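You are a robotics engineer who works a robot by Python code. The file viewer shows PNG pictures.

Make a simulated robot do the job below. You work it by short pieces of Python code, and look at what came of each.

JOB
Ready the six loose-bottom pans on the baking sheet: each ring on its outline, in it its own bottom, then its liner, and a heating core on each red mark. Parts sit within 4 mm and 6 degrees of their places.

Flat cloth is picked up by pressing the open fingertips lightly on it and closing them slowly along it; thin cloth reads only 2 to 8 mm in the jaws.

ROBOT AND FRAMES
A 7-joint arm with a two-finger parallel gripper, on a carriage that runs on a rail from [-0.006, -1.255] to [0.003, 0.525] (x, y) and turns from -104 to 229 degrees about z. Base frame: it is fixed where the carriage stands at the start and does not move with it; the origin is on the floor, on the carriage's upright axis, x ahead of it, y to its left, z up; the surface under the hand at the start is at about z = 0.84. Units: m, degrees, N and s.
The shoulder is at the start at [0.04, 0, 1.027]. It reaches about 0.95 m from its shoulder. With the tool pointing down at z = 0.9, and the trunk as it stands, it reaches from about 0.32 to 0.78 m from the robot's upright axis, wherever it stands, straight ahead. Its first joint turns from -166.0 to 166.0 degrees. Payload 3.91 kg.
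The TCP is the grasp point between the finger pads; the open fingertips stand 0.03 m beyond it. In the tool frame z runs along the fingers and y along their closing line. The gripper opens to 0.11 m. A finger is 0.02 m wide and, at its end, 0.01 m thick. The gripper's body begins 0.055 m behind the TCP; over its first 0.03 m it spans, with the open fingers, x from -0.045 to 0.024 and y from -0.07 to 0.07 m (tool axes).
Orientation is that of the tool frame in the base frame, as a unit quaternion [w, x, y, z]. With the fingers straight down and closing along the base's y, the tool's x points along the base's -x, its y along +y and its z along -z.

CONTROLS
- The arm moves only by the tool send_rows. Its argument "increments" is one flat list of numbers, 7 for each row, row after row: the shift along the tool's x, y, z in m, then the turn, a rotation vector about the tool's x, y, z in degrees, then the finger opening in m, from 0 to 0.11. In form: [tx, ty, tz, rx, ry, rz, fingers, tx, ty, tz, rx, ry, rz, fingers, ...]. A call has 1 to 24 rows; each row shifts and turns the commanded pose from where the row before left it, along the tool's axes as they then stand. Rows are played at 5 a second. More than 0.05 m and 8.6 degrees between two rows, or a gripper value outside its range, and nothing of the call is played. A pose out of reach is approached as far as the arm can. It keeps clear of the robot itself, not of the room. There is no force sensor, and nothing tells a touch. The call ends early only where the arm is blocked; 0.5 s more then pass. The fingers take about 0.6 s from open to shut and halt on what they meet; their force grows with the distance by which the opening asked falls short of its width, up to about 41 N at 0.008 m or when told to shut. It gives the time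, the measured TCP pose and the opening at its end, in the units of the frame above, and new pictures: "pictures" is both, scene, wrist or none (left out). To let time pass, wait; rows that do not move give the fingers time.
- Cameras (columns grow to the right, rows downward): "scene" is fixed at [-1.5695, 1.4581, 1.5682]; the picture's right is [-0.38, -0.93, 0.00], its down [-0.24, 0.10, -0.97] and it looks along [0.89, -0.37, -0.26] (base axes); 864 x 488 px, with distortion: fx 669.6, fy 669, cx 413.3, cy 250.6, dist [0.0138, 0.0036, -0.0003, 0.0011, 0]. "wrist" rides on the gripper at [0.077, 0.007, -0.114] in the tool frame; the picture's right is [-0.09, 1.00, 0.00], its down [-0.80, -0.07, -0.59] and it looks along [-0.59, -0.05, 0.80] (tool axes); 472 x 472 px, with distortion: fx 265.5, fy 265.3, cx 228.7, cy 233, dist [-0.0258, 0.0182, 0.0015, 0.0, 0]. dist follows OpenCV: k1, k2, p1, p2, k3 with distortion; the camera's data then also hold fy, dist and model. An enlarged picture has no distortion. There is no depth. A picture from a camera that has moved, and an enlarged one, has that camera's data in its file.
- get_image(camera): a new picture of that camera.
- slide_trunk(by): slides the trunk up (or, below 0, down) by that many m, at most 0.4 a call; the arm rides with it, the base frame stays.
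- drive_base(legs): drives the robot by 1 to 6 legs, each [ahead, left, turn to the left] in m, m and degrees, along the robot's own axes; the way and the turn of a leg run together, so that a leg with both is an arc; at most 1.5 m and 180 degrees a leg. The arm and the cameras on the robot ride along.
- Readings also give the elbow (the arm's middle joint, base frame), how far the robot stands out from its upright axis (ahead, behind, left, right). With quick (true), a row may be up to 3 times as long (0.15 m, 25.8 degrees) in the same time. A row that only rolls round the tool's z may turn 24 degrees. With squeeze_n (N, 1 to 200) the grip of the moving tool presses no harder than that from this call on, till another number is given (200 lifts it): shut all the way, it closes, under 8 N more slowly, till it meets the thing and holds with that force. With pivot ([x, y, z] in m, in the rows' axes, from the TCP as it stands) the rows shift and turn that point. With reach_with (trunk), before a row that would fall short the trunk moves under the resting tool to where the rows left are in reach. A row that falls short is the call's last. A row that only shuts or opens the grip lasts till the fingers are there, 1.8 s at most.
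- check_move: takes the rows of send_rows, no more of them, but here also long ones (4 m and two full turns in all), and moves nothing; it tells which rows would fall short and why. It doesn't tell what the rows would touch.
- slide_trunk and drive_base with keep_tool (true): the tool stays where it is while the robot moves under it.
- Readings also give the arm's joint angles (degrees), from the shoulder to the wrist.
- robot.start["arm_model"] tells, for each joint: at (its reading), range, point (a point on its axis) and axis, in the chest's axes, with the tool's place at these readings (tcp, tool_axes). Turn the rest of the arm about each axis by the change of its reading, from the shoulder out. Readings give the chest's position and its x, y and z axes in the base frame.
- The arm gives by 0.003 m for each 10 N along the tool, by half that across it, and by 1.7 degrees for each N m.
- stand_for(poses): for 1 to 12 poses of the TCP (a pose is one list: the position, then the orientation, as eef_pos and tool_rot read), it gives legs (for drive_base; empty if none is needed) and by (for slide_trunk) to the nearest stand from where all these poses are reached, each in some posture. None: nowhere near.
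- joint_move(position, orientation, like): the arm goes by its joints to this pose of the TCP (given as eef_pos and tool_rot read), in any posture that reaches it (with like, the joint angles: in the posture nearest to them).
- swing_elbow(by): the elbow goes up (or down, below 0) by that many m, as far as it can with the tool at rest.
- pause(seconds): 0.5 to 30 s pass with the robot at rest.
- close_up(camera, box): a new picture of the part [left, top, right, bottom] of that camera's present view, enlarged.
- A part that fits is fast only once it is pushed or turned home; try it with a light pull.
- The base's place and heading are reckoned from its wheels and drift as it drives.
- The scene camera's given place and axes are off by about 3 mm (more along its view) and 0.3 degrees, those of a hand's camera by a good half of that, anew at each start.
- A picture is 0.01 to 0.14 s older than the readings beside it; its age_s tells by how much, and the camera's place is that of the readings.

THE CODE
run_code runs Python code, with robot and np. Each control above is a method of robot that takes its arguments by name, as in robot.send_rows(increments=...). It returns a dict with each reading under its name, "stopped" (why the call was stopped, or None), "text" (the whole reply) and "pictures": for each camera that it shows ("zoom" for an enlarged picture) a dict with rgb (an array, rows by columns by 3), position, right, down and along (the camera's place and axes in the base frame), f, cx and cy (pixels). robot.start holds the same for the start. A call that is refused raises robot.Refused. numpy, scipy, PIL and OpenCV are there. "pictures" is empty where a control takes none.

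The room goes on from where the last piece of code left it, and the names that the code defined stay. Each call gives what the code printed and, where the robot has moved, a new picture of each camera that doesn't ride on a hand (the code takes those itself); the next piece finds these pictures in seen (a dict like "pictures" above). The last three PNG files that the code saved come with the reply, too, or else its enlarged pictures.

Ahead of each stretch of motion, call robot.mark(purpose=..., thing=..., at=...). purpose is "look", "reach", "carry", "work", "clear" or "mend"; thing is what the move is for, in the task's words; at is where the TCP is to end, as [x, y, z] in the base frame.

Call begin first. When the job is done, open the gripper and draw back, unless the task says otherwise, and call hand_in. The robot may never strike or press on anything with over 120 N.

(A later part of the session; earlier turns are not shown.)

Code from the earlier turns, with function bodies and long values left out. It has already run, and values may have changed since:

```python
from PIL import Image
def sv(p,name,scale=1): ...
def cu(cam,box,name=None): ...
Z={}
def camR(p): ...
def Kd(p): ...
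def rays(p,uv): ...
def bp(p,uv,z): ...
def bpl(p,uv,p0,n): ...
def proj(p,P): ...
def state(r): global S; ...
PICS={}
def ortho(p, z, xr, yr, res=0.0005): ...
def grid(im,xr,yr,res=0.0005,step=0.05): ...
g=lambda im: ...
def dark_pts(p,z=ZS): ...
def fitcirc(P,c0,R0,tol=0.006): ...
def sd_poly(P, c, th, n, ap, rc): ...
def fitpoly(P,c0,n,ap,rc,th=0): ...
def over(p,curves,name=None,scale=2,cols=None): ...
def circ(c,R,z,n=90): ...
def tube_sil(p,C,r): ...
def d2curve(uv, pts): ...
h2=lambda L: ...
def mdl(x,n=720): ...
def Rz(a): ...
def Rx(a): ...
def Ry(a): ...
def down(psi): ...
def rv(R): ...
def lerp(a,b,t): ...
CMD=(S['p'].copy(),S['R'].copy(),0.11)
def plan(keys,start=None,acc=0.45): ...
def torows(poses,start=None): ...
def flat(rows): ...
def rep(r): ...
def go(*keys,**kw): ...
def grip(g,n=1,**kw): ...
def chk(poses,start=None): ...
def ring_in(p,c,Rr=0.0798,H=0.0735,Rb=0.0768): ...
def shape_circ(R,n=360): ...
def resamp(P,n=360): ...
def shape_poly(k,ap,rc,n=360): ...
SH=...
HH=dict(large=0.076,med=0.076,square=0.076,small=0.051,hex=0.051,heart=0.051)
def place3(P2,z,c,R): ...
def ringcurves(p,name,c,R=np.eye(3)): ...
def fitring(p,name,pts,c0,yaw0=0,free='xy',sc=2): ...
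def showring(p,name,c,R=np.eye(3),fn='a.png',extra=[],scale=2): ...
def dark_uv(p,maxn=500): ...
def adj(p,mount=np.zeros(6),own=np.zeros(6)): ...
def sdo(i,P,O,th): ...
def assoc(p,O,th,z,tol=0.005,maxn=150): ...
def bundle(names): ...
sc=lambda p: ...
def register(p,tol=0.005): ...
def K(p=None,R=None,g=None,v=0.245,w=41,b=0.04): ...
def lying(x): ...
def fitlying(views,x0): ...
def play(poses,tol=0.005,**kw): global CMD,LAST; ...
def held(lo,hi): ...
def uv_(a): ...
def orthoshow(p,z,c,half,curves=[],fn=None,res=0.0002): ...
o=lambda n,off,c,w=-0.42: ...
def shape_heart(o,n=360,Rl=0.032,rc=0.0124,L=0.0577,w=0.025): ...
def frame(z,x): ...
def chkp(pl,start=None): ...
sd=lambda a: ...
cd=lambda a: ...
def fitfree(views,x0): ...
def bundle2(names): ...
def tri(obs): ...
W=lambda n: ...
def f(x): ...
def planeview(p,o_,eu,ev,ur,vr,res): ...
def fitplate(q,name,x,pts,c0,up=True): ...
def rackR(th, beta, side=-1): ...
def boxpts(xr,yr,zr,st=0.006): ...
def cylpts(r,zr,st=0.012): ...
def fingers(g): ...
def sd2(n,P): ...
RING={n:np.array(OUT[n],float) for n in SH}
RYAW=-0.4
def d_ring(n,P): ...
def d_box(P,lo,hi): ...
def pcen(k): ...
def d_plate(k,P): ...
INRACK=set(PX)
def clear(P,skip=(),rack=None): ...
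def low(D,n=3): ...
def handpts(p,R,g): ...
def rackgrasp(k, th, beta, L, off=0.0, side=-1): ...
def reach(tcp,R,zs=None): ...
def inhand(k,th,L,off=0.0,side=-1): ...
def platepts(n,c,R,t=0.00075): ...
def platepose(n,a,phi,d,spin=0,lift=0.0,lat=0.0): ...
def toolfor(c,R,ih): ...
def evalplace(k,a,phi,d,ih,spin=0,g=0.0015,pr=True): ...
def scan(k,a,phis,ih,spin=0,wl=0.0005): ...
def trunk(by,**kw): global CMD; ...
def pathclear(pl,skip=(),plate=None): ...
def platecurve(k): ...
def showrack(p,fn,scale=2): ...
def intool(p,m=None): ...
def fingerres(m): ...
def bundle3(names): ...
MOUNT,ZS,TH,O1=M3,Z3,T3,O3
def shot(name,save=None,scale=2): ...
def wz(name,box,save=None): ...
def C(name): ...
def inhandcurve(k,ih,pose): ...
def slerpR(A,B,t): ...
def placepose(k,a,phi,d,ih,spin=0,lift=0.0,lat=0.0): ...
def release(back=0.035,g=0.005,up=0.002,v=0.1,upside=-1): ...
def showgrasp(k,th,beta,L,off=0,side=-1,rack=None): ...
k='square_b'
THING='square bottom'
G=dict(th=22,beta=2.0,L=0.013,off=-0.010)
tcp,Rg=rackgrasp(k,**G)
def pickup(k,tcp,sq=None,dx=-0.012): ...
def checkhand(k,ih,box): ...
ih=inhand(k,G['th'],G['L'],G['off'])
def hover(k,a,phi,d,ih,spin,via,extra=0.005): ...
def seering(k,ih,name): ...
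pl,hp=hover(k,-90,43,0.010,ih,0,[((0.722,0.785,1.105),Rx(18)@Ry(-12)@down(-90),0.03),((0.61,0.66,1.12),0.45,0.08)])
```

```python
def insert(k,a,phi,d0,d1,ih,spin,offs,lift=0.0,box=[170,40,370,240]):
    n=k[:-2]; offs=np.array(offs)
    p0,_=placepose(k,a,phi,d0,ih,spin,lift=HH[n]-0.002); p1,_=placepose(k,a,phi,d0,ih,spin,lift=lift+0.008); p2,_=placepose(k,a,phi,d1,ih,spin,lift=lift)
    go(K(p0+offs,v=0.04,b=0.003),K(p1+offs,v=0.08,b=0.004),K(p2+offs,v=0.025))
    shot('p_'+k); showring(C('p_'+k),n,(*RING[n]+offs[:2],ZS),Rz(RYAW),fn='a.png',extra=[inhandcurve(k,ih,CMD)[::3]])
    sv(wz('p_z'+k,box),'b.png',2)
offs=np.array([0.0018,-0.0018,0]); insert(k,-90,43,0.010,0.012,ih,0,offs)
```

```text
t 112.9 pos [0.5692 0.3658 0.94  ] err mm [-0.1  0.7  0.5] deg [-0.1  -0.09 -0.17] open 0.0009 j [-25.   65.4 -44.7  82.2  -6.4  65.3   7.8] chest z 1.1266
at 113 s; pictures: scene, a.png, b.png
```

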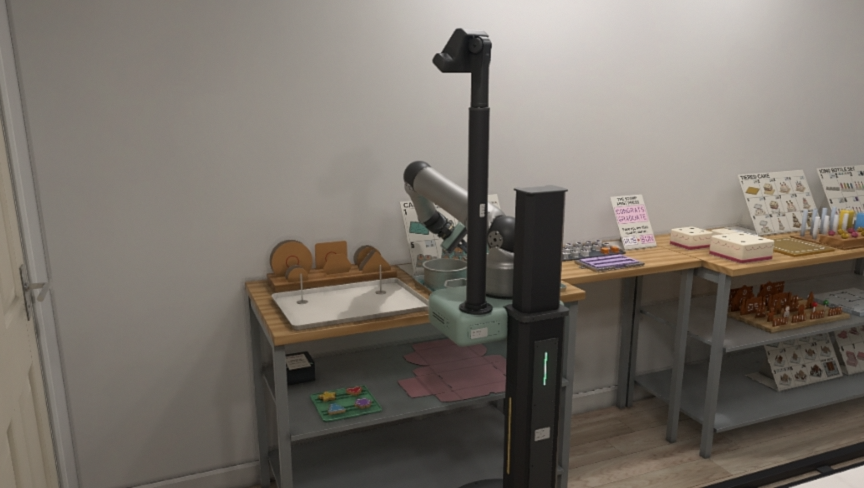

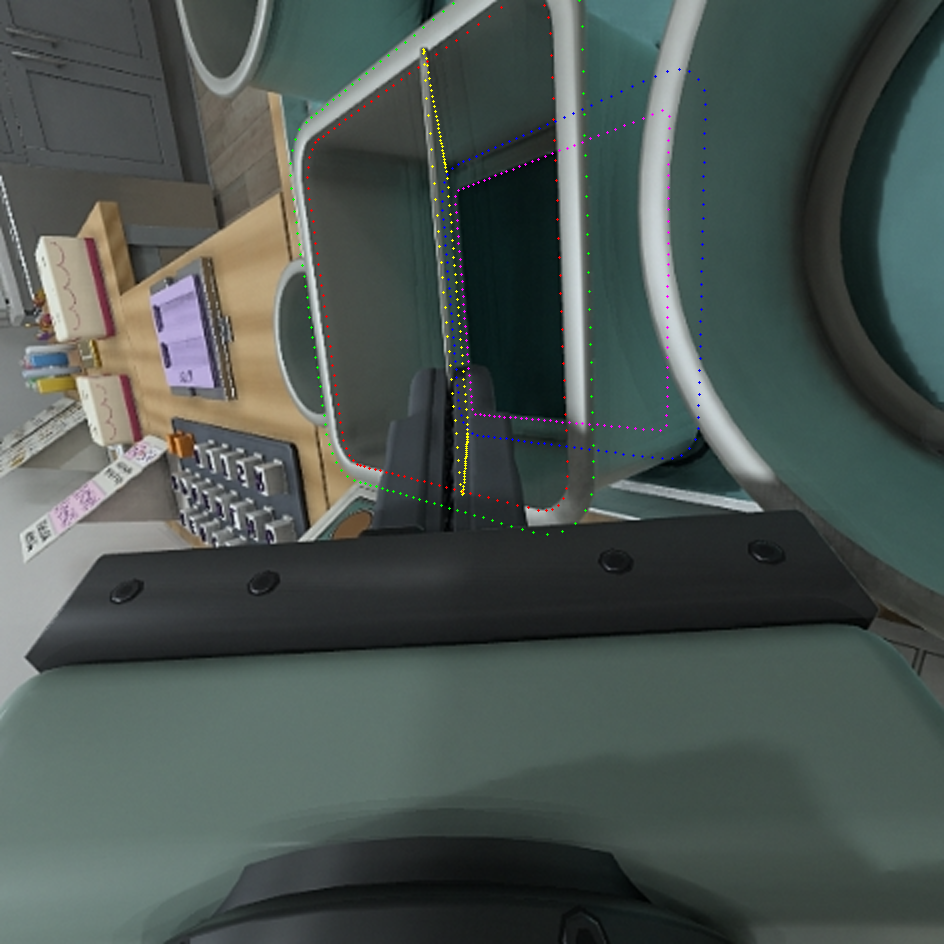

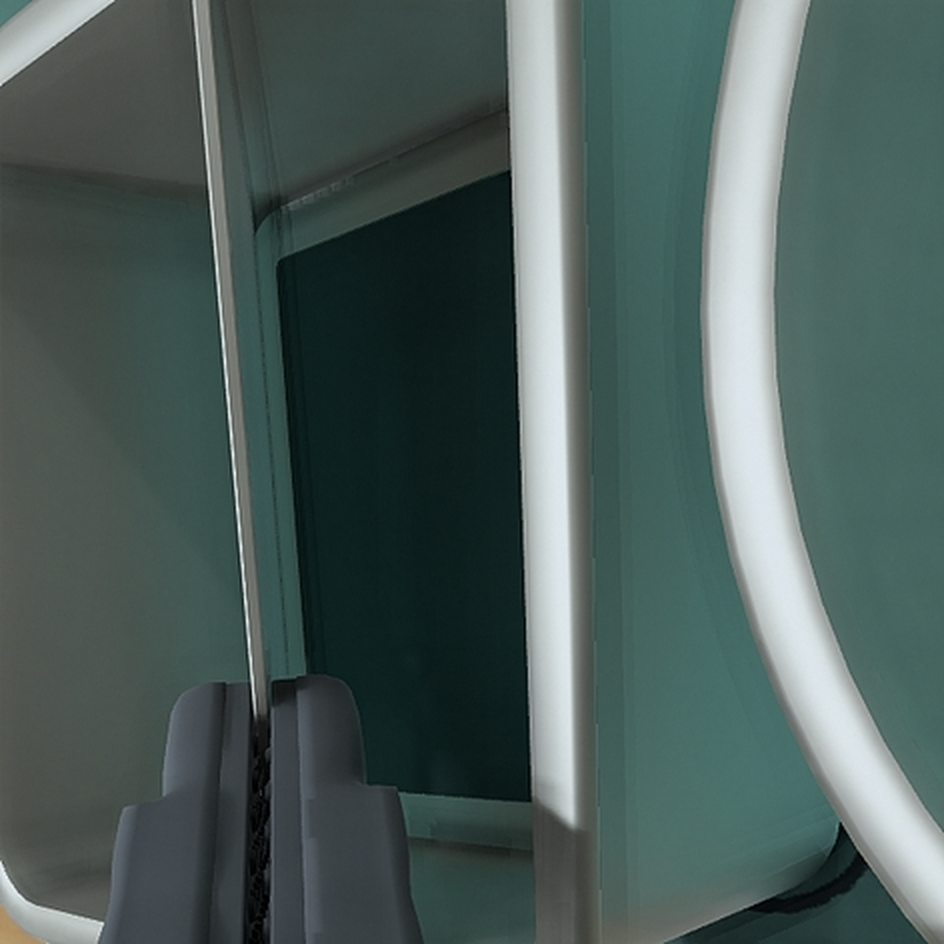

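```python
def after(k,offs,box=[200,20,420,240]):
    n=k[:-2]; shot('r_'+k); showring(C('r_'+k),n,(*RING[n]+offs[:2],ZS),Rz(RYAW),fn='a.png',extra=[place3(SH[n](-0.0015),0.003 if k[-1]=='b' else 0.0045,np.r_[RING[n]+offs[:2],ZS],Rz(RYAW))[::3]])
    sv(wz('r_z'+k,box),'b.png',2)
release(0.04); after(k,offs)
```

```text
t 113.4 pos [0.5692 0.3657 0.9399] err mm [-0.1  0.6  0.4] deg [-0.1  -0.09 -0.17] open 0.0059 j [-25.   65.4 -44.7  82.2  -6.4  65.3   7.8] chest z 1.1266 
t 114.7 pos [0.5846 0.3922 0.992 ] err mm [0.1 1.4 0.7] deg [-0.1  -0.09 -0.17] open 0.0057 j [-26.7  61.6 -45.5  78.8  -7.5  72.2   6.6] chest z 1.1265
at 115 s; pictures: scene, a.png, b.png
```

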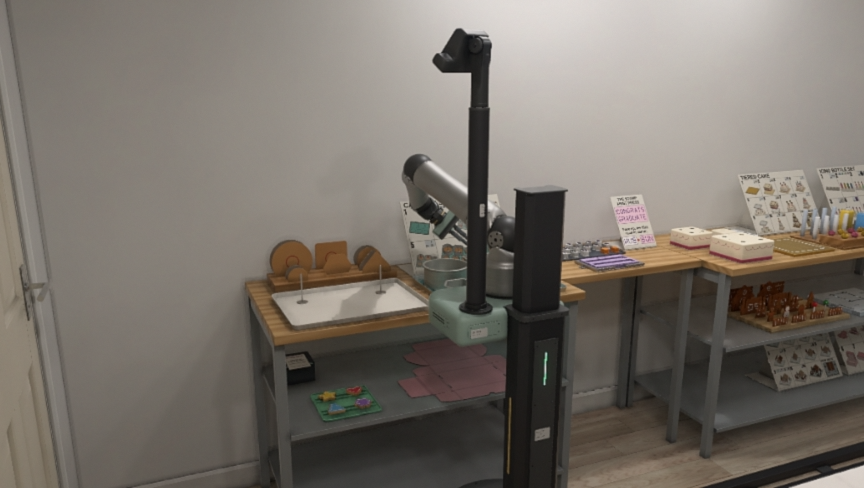

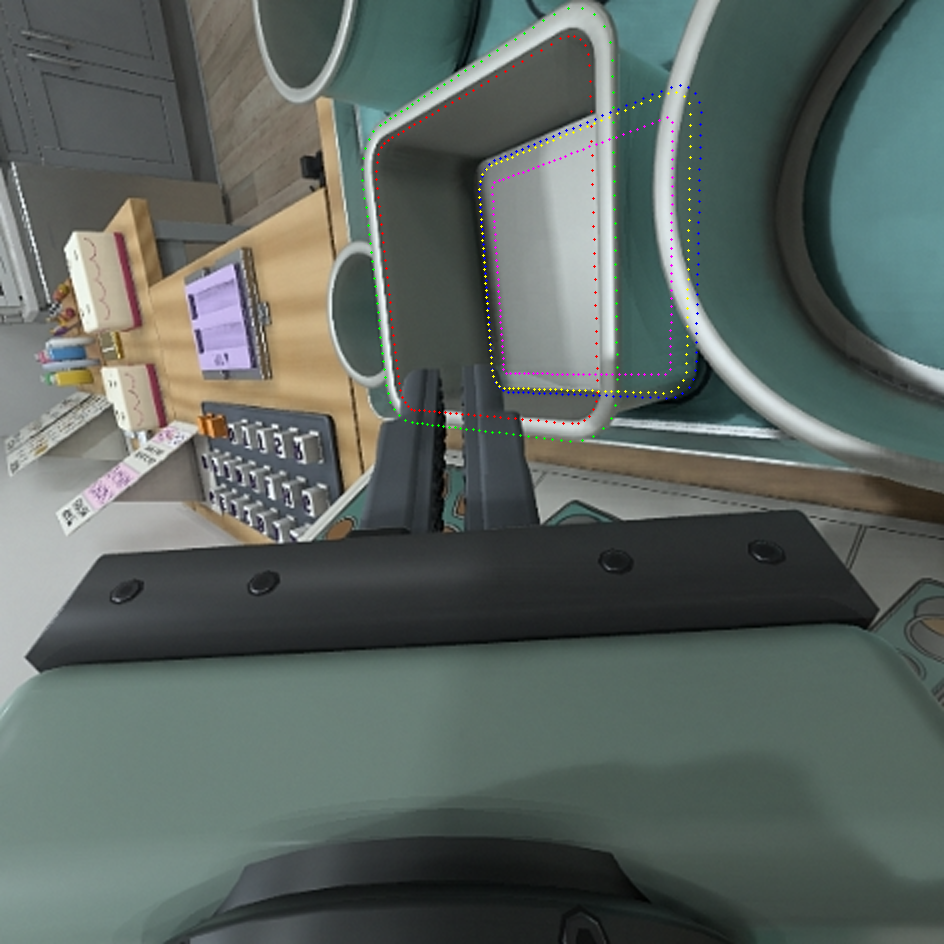

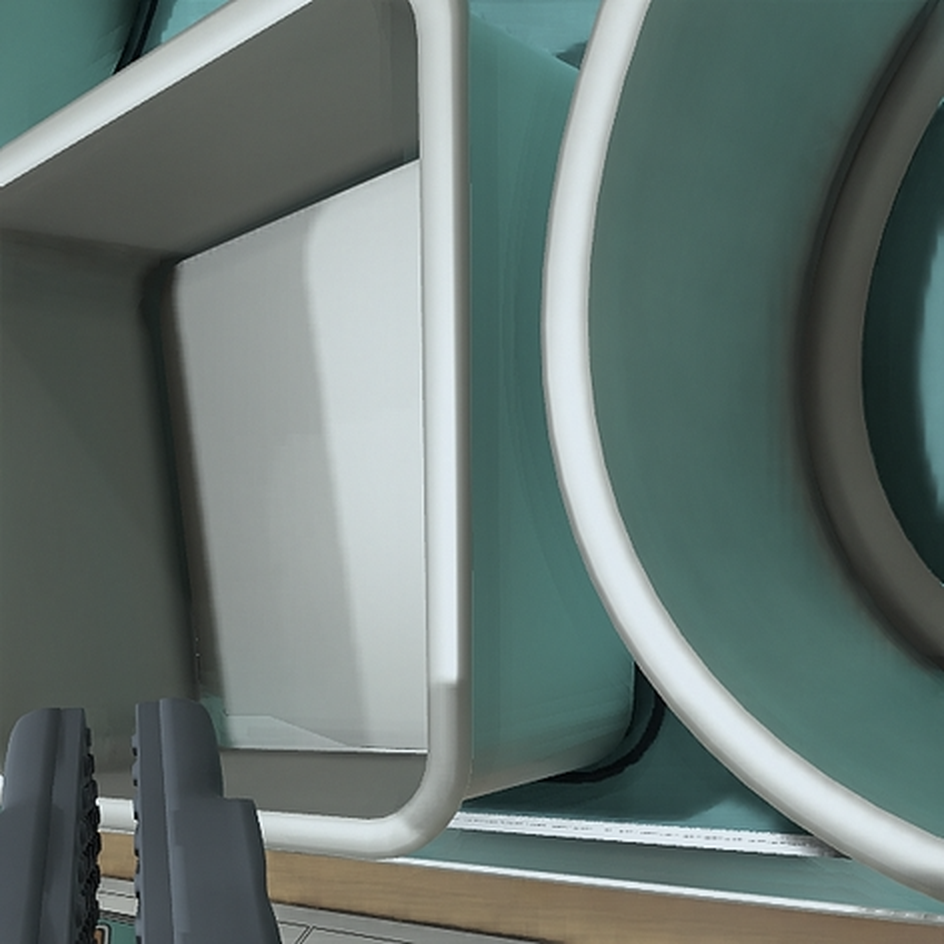

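```python
q=sc(Z['floor']); print('skirting top',bpl(q,[(450,133),(683,84),(450,152)],(0.845,0,0),(1,0,0)))
print('table edge',bp(W('pre_square_b'),h2([(612,60),(620,400)]),0.84))
im=Image.fromarray(PICS['l_small2']['rgb']).crop((350,60,472,220)).resize((732,960),Image.LANCZOS); im.save('a.png')
cu('scene',[20,440,280,488],'b.png'); Z['wl']=cu('scene',[130,430,270,488],'c.png')
```

```text
skirting top [[ 0.845  -0.332   0.0983]
 [ 0.845  -0.5833  0.0979]
 [ 0.845  -0.3332  0.0797]]
table edge [[0.8493 0.9394 0.84  ]
 [0.849  0.7645 0.84  ]]
at 115 s; pictures: a.png, b.png, c.png
```

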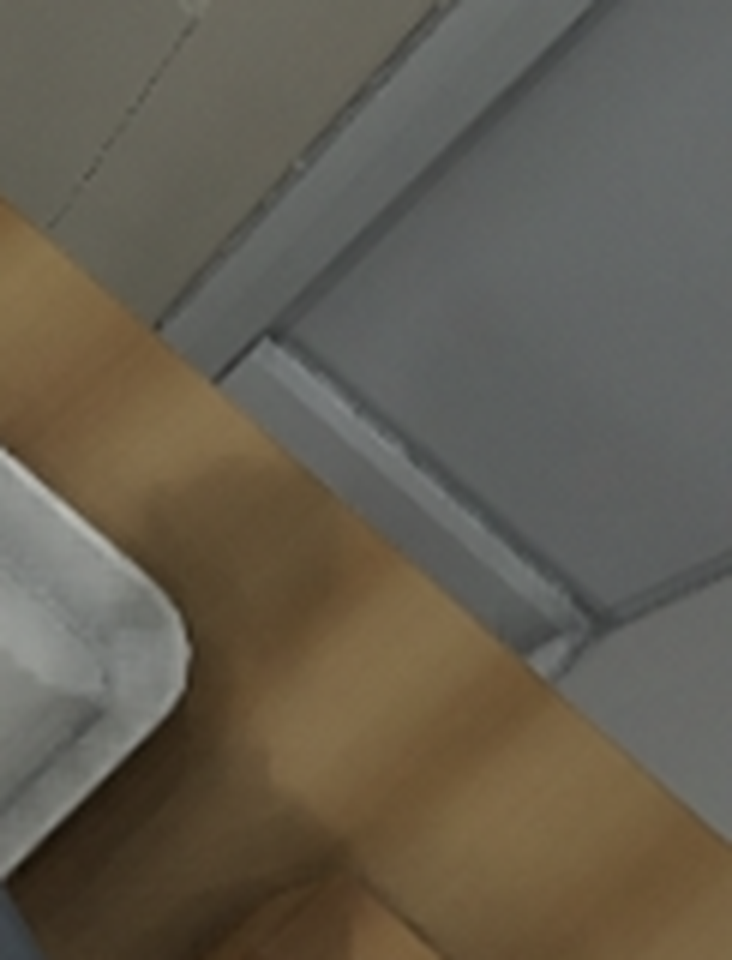

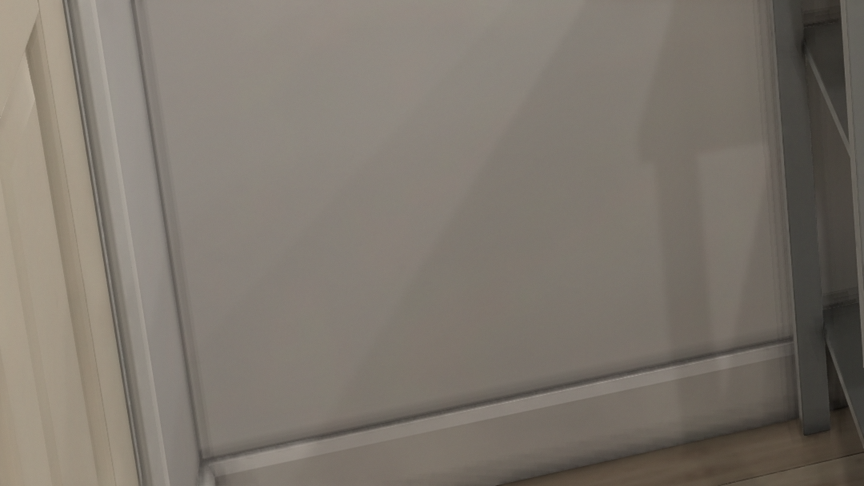

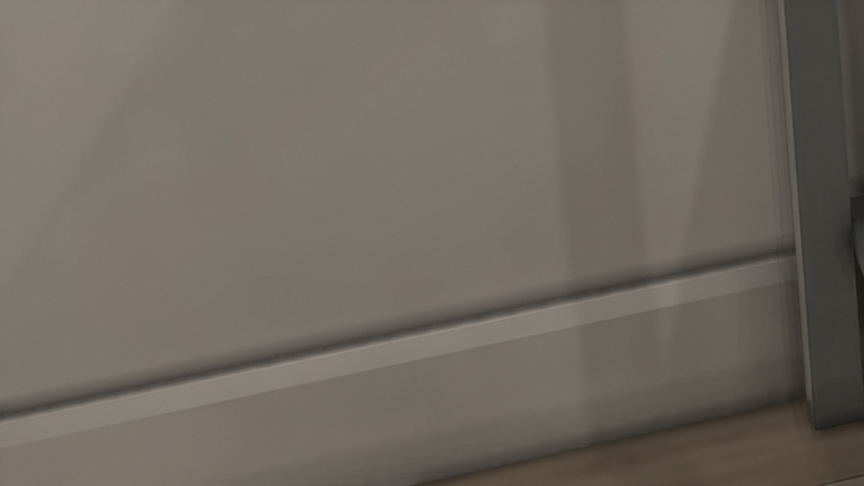

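```python
def approach(k,G,via,back=0.028):
    global tcp,Rg
    tcp,Rg=rackgrasp(k,**G); pre=tcp-back*Rg[:,2]
    keys=[K(p_,slerpR(CMD[1],Rg,t) if np.isscalar(t) else t,0.016,b=b_) for p_,t,b_ in via]+[K(pre+(-0.03,0,0.02),Rg,0.016,b=0.03),K(pre,v=0.12)]
    pl=plan(keys); print(pathclear(pl),'| grasp',low(clear(handpts(tcp,Rg,0.016),(k,))),'max reach %.3f'%max(reach(q[0],q[1],S['chest'][2])[0] for q in pl+[(tcp,Rg),(tcp+(0,0,0.03),Rg)]))
    assert 'every row' in chkp(pl+[(tcp,Rg,0.016),(tcp+(0,0,0.03),Rg,0.016)]); return pl
def seeplate(k):
    shot('pre_'+k); showrack(C('pre_'+k),'a.png'); wz('pre_z'+k,[168,60,308,200]); showrack(C('pre_z'+k),'b.png')
k='med_b'; THING='medium round bottom'; G=dict(th=12,beta=8.5,L=0.012,off=0.0)
pl=approach(k,G,[((0.61,0.62,1.05),0.7,0.07)])
ih=inhand(k,G['th'],G['L']); scan(k,-90,(46,47),ih,spin=12)
robot.mark(purpose='reach',thing=THING,at=list(tcp))
play(pl); seeplate(k)
```

```text
wall 15.6 med_b 17.2 med_l 20.6 heart_b 39.9 card 41.2 | grasp wall 11.5 med_l 19.2 card 41.5 max reach 0.732
17 rows: every row is in reach
med_b a -90 phi 46 d 6.0: wall 0.5 onlip -0.8 | ring_med -0.5 ring_heart 36.2 table 36.9 | wrist [0.365 0.396 1.076] 0.352
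med_b a -90 phi 47 d 6.0: wall 0.6 onlip -1.4 | ring_med 1.2 table 38.1 ring_heart 38.8 | wrist [0.365 0.392 1.08 ] 0.352
t 118.2 pos [0.7856 0.6783 0.9912] err mm [-1.5  0.3  1.6] deg [ 0.12 -0.06 -0.  ] open 0.0159 j [-20.3  70.3 -38.5  37.9  49.7  71.5  85. ] chest z 1.1261
at 118 s; pictures: scene, a.png, b.png
```

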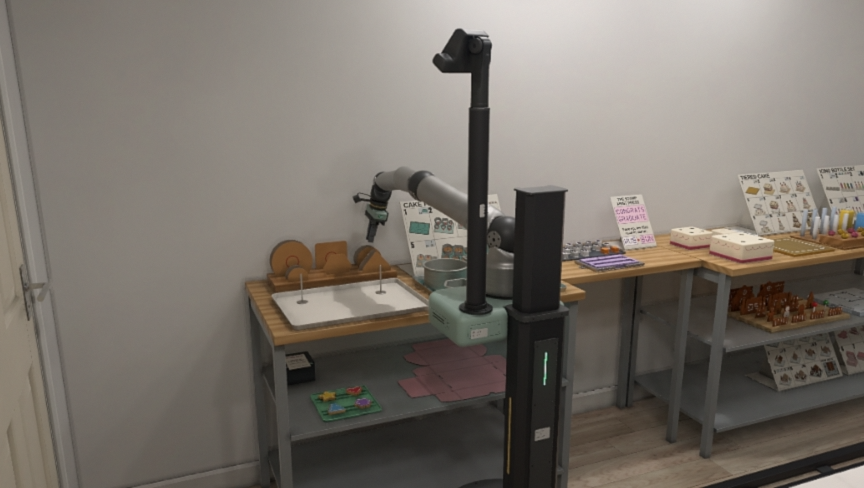

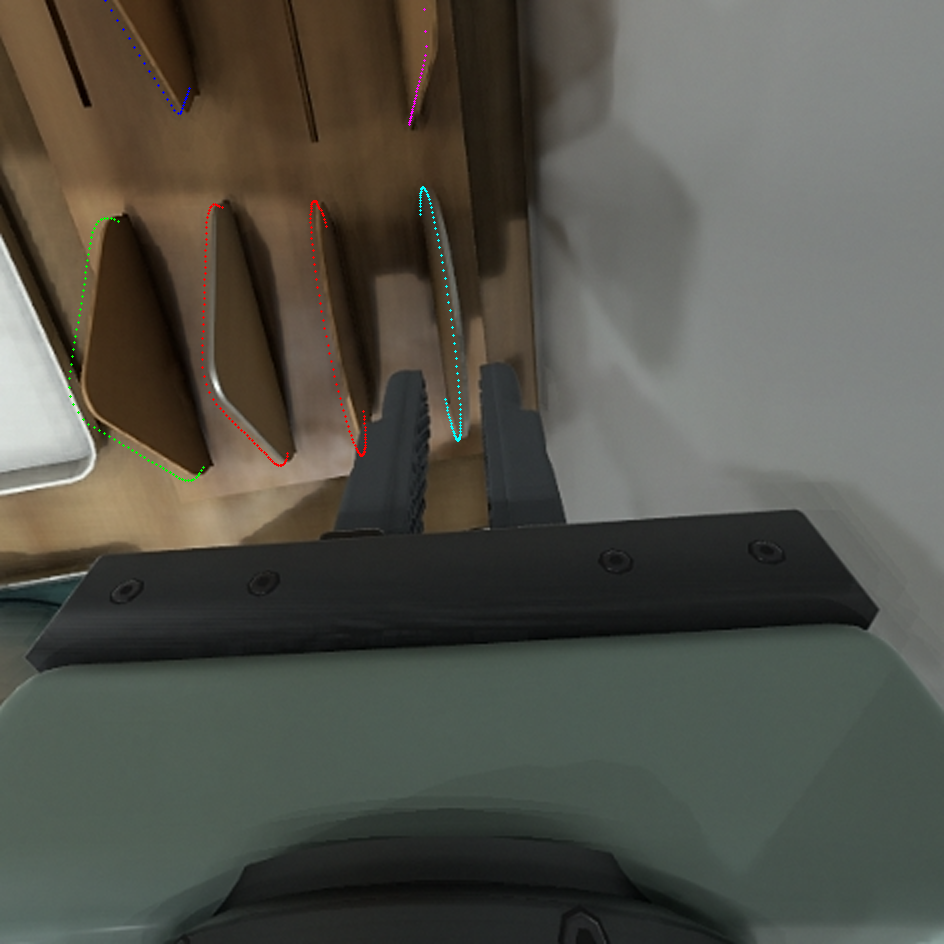

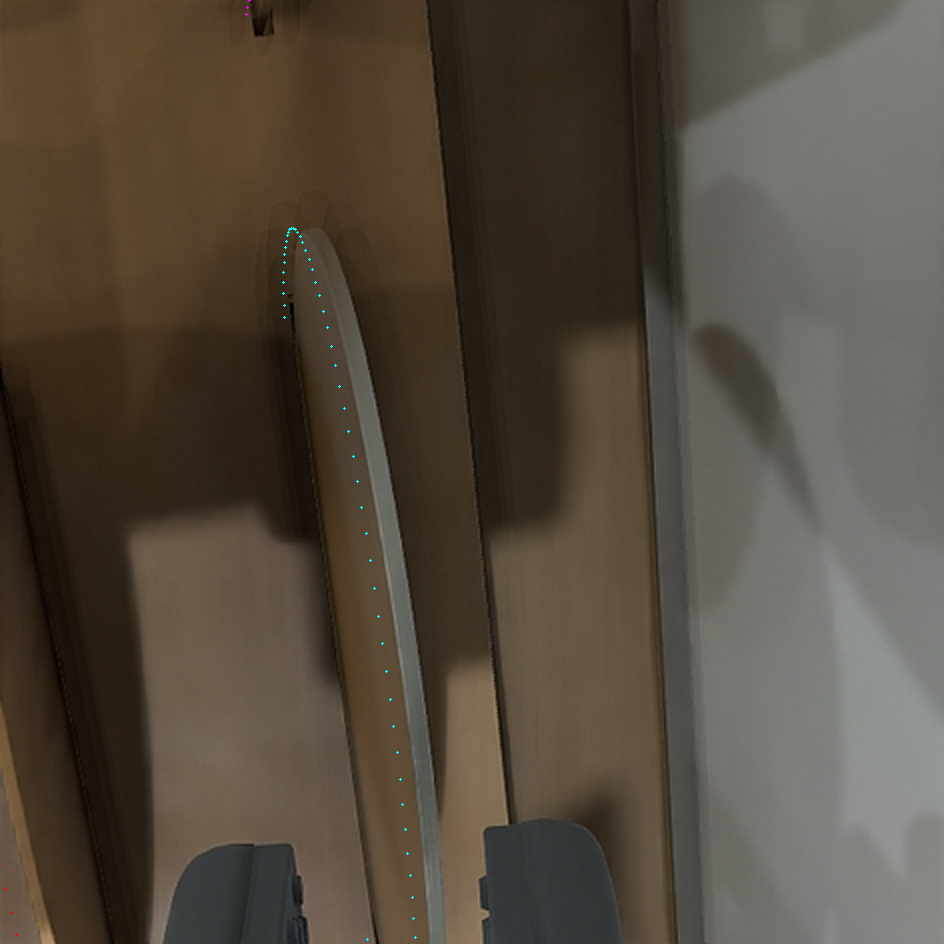

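```python
tcp=tcp+(0.0011,0,-0.0005)
pickup(k,tcp,sq=15,dx=-0.008)
ih=inhand(k,G['th'],G['L']); checkhand(k,ih,[310,195,420,285])
```

```text
t 119.1 pos [0.7912 0.6832 0.9623] err mm [-1.2 -0.5  0.3] deg [ 0.12 -0.06 -0.  ] open 0.0159 j [-19.4  73.8 -37.7  34.5  49.7  70.4  86.1] chest z 1.1261 
t 120.1 pos [0.79   0.6826 0.9625] err mm [-2.4 -1.1  0.5] deg [0.04 0.49 0.21] open 0.0016 j [-19.3  73.9 -37.7  34.1  49.7  71.1  86.2] chest z 1.1261 
t 121.8 pos [0.7838 0.6836 1.028 ] err mm [-0.6 -0.1  1. ] deg [ 0.12 -0.24  0.06] open 0.0012 j [-20.2  68.  -38.1  36.1  47.8  74.5  87.1] chest z 1.1261
at 122 s; pictures: scene, a.png, b.png
```

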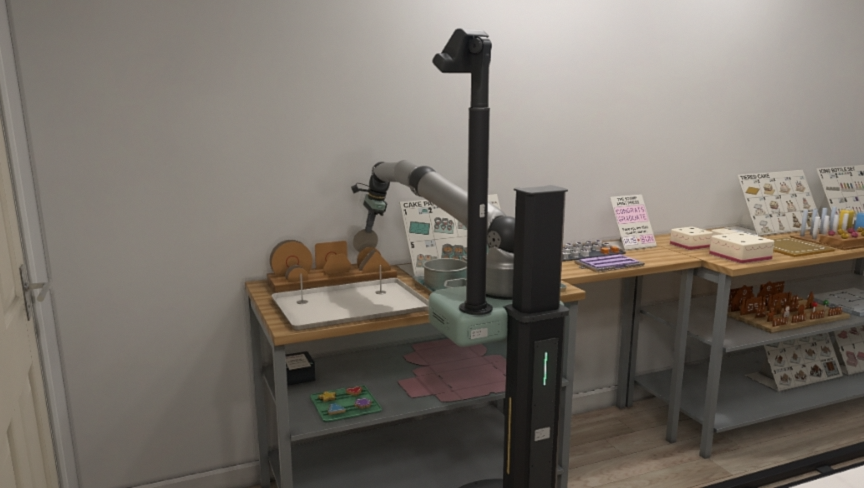

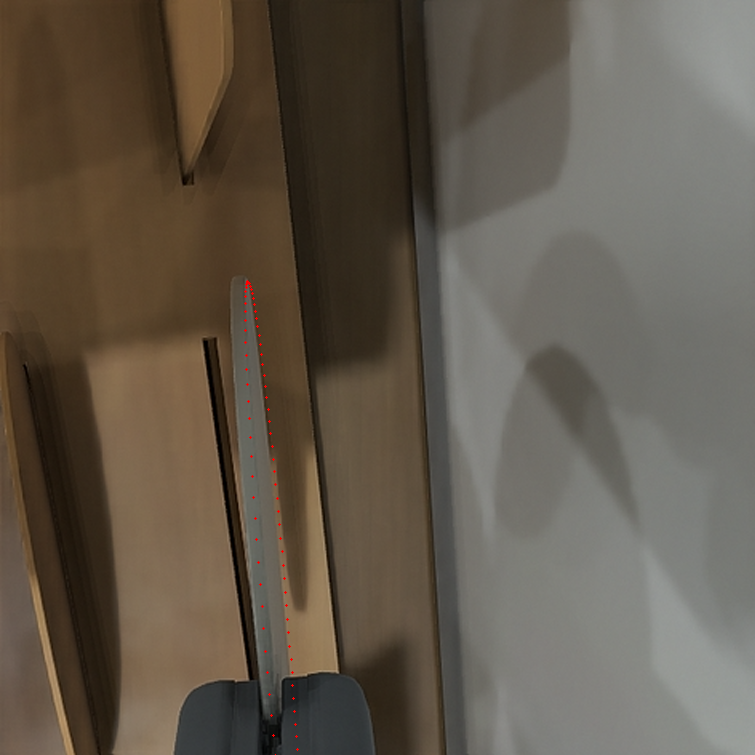

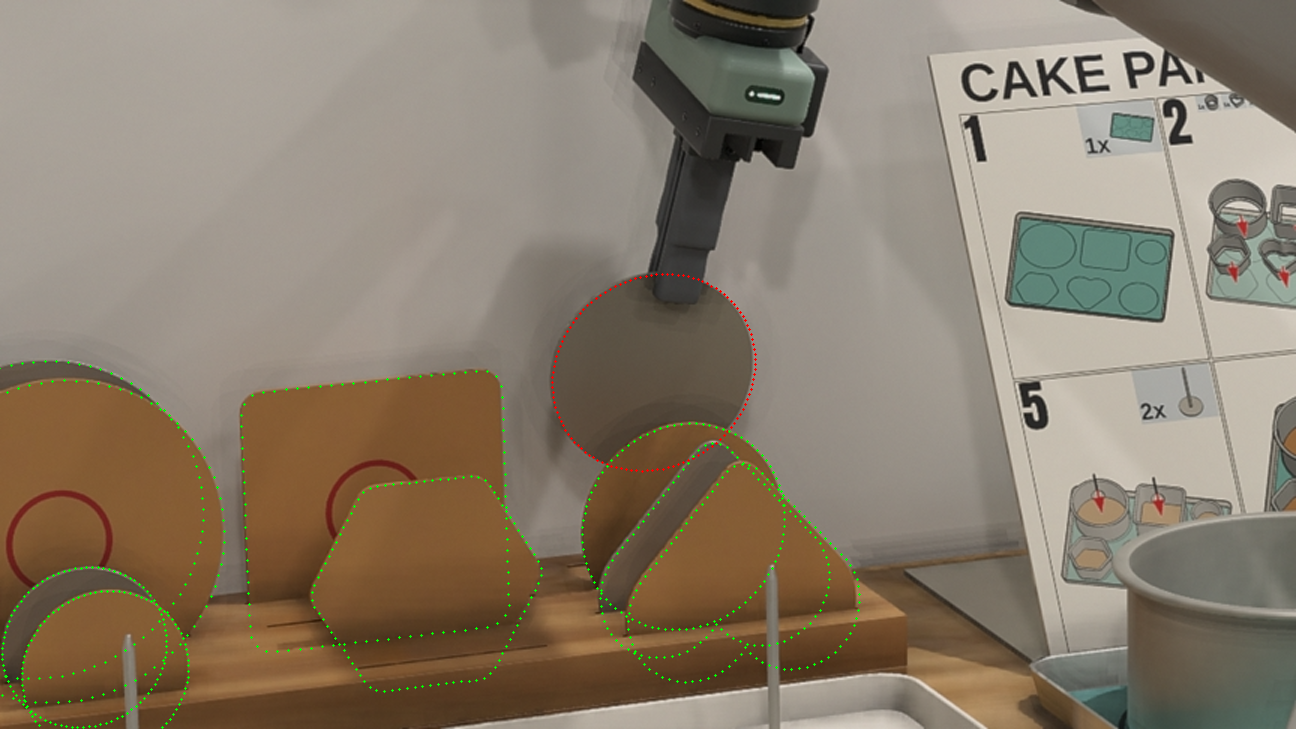

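```python
ih=(ih[0]+(0.0005,0,-0.0003),ih[1])
pl,hp=hover(k,-90,46.5,0.003,ih,12,[((0.765,0.684,1.075),Rx(8)@Ry(-14)@down(-90),0.03),((0.62,0.64,1.10),0.35,0.08)])
assert 'every row' in chkp(pl)
play(pl,squeeze_n=200); held(0.0002,0.004); seering(k,ih,'h_'+k)
```

```text
[0.365  0.2557 1.0098] ring_med 15.9 med_l 21.2 wall 25.5 square_l 26.8 heart_b 28.0 max reach 0.721
18 rows: every row is in reach
t 125.8 pos [0.3641 0.2568 1.0109] err mm [-0.9  1.1  1.1] deg [ 0.17  0.19 -0.05] open 0.0006 j [-35.   39.5 -66.4 136.  -27.6  10.    7.1] chest z 1.1262
at 126 s; pictures: scene, a.png, b.png
```

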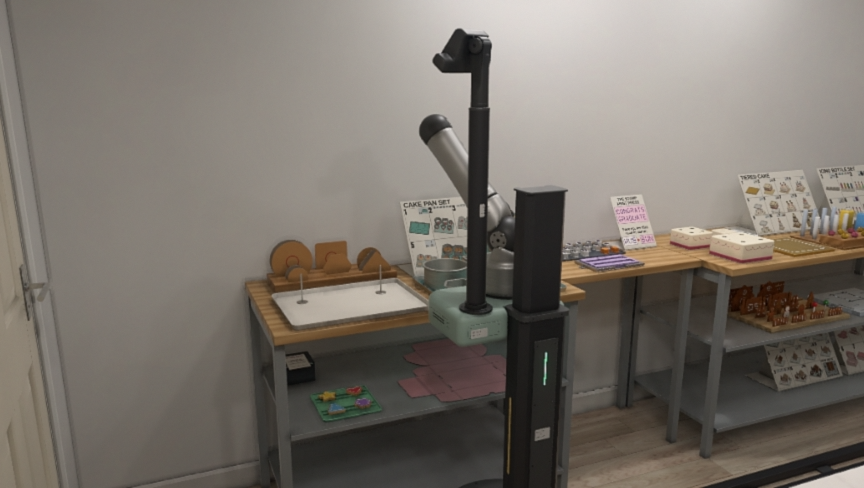

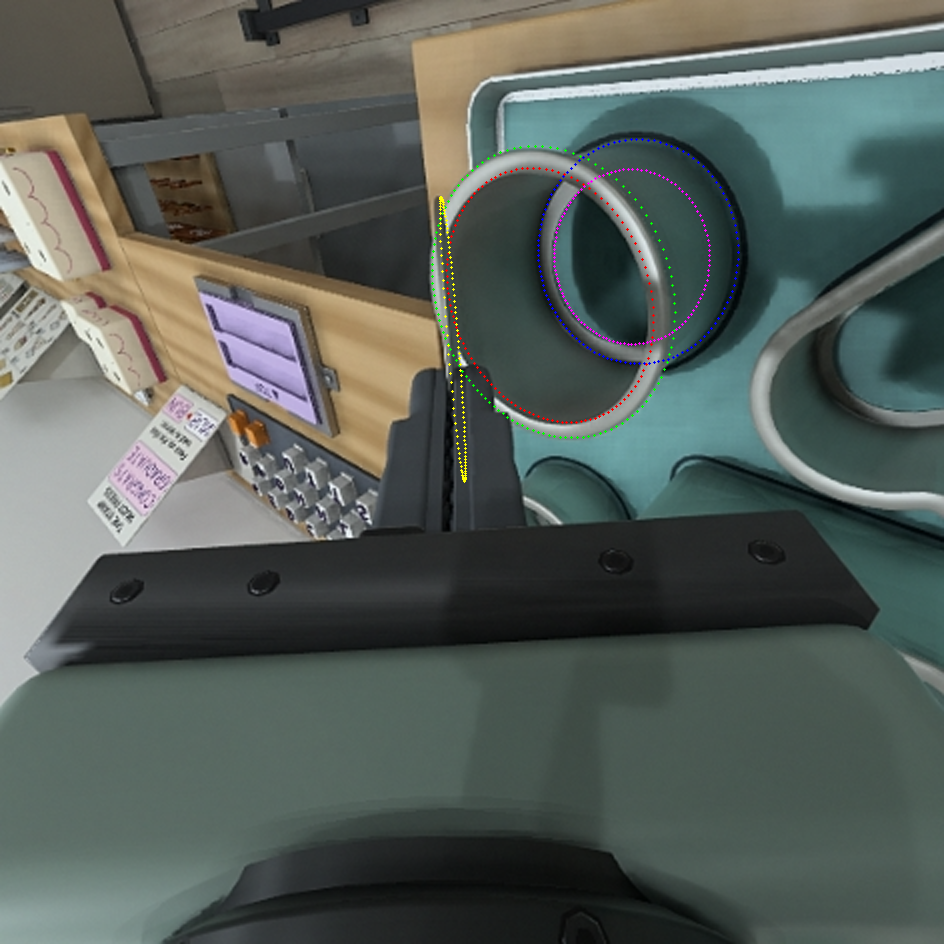

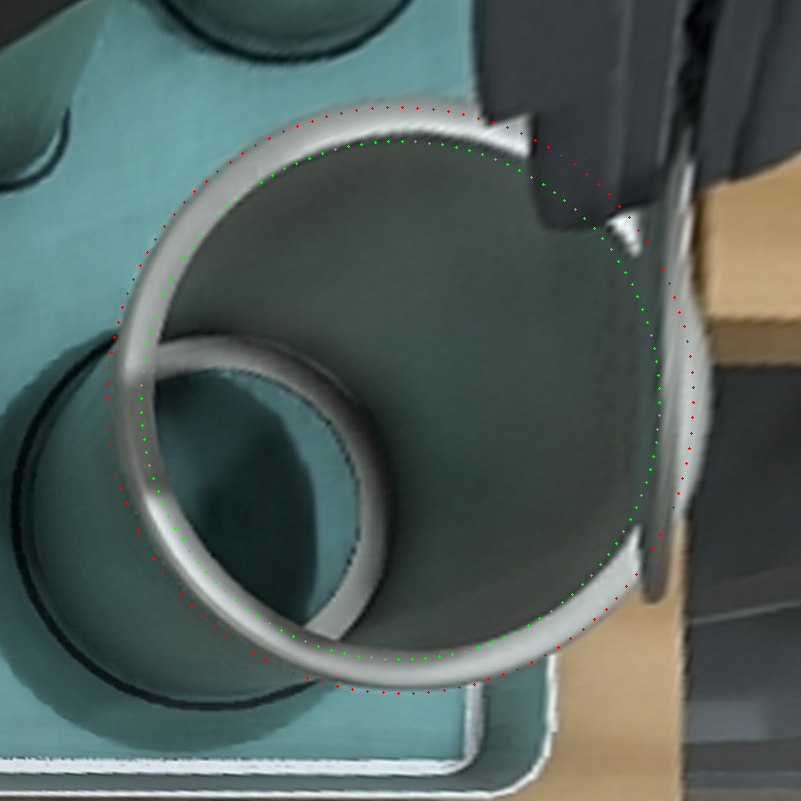

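```python
wz('h_zmed_b',[205,55,395,245]); p=C('h_zmed_b')
a=orthoshow(p,ZS+0.0012,RING['med'],0.07,[o('med',-0.0104,RING['med']),o('med',0.0,RING['med']),o('med',0.005,RING['med'])],'a.png')
b=orthoshow(p,ZS+0.0735,RING['med'],0.07,[o('med',0.0076,RING['med']),o('med',0.0008,RING['med'])],'b.png')
print(p['position'])
```

```text
[0.2858 0.3414 1.0888]
at 126 s; pictures: a.png, b.png
```

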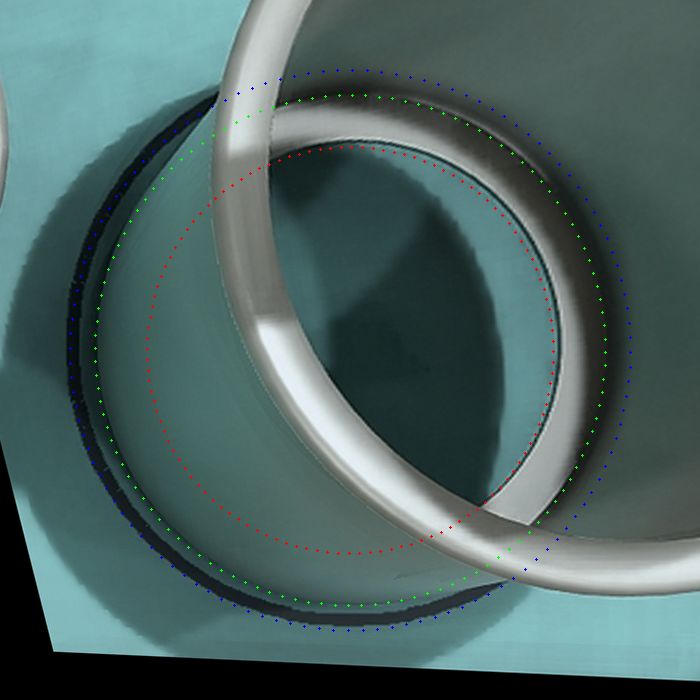

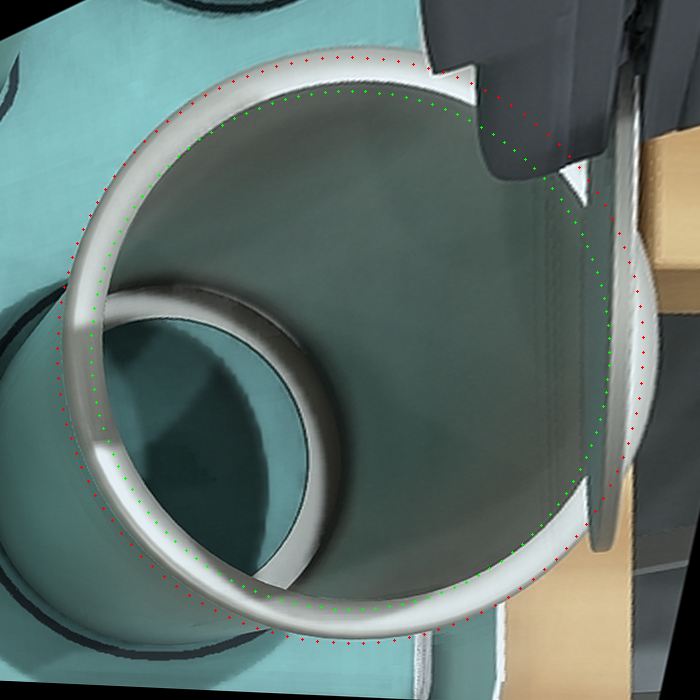

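```python
def insert(k,a,phi,d0,d1,ih,spin,offs,lift=0.0,box=[170,40,370,240],l1=0.008):
    n=k[:-2]; offs=np.array(offs)
    p0,R_=placepose(k,a,phi,d0,ih,spin,lift=HH[n]-0.002); p1,_=placepose(k,a,phi,d0,ih,spin,lift=lift+l1+0.008); p2,_=placepose(k,a,phi,d1,ih,spin,lift=lift)
    p1b,_=placepose(k,a,phi,d1,ih,spin,lift=lift+l1-0.004)
    pl=plan([K(p0+offs,R_,v=0.04,b=0.003),K(p1+offs,v=0.08,b=0.004),K(p1b+offs,v=0.03,b=0.002),K(p2+offs,v=0.02)]); assert 'every row' in chkp(pl); play(pl)
    shot('p_'+k); showring(C('p_'+k),n,(*RING[n]+offs[:2],ZS),Rz(RYAW),fn='a.png',extra=[inhandcurve(k,ih,CMD)[::3]])
    sv(wz('p_z'+k,box),'b.png',2)
offs=np.array([0.0014,-0.0015,0]); insert(k,-90,47,0.003,0.0085,ih,12,offs,box=[170,80,310,220])
```

```text
8 rows: every row is in reach
t 127.6 pos [0.3653 0.2483 0.9302] err mm [-1.   0.   0.7] deg [0.18 0.02 0.14] open 0.0006 j [-27.2  52.9 -57.4 134.9 -22.9  -1.1  11.5] chest z 1.1262
at 128 s; pictures: scene, a.png, b.png
```

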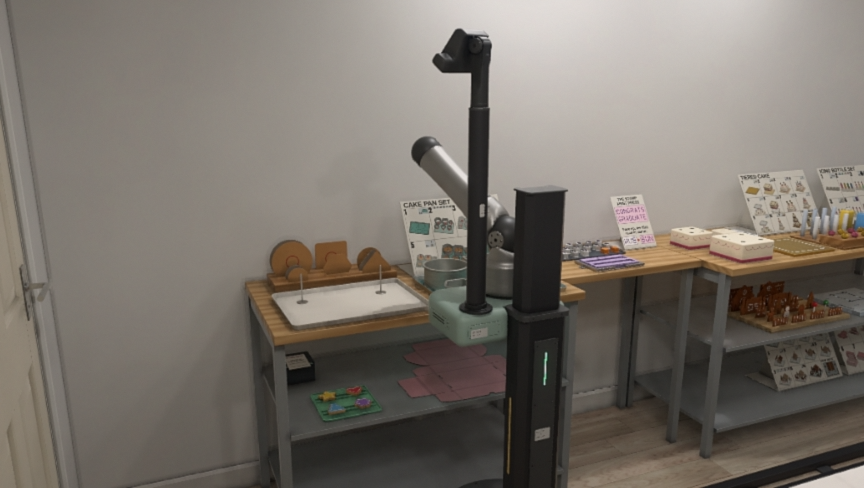

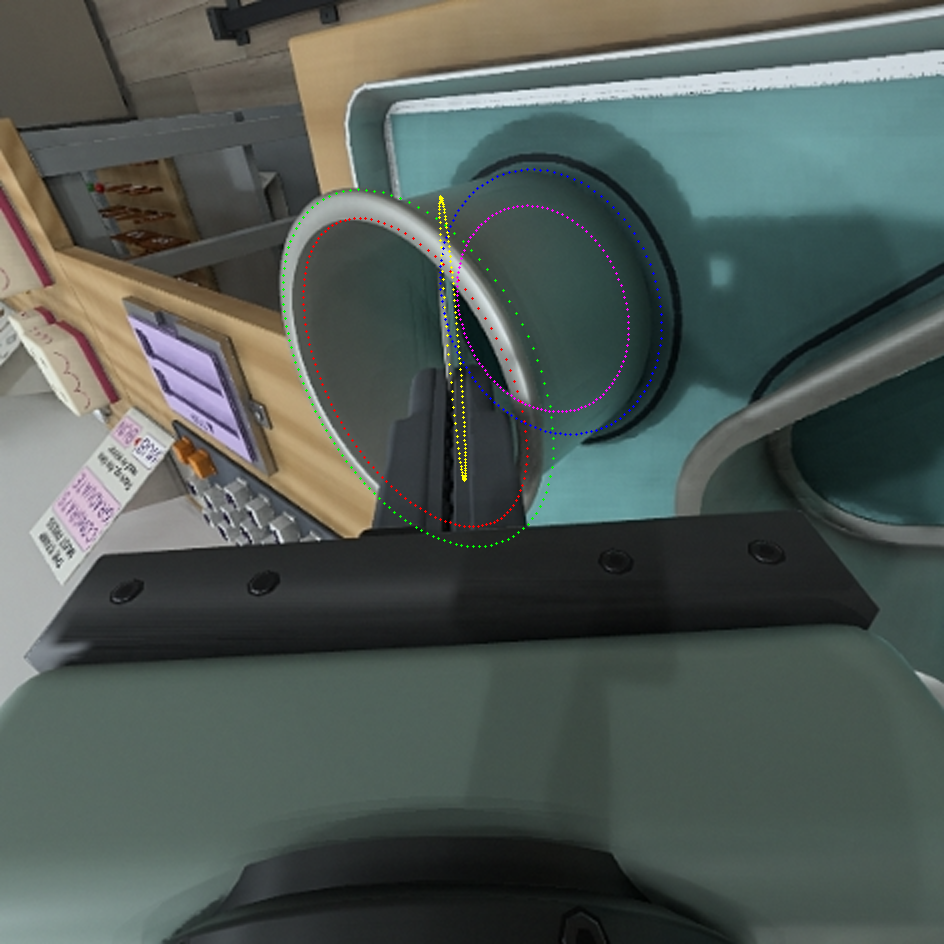

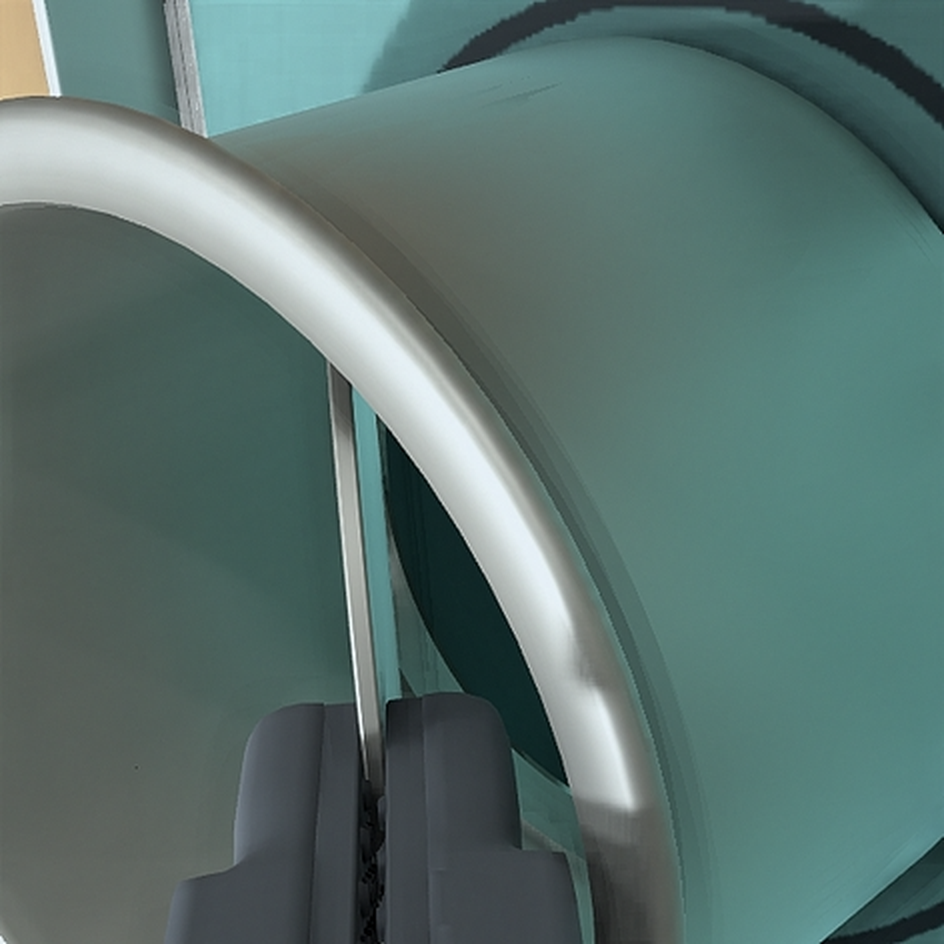

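```python
def release2(back=0.04,g=0.0045,sh=0.0015):
    robot.mark(purpose='clear',thing=THING,at=list(CMD[0]-back*CMD[1][:,2]))
    q=(CMD[0]-sh*CMD[1][:,1],CMD[1],g); play([q,q,q])
    go(K(CMD[0]-0.018*CMD[1][:,2]-0.0005*CMD[1][:,1],v=0.1,b=0.005),K(CMD[0]-back*CMD[1][:,2]-0.002*CMD[1][:,1]+(0,0,0.025),v=0.15))
release2(); after(k,offs,box=[190,60,380,250])
```

```text
t 128.4 pos [0.3655 0.2483 0.9315] err mm [-0.8  1.1  1. ] deg [0.33 0.02 0.14] open 0.0051 j [-27.   52.6 -57.3 134.9 -23.   -0.9  11.3] chest z 1.1261 
t 129.6 pos [0.3652 0.2727 0.987 ] err mm [-1.3 -0.3  0.8] deg [0.18 0.02 0.14] open 0.0051 j [-35.6  42.9 -63.7 137.  -24.8   8.    9. ] chest z 1.1262
at 130 s; pictures: scene, a.png, b.png
```

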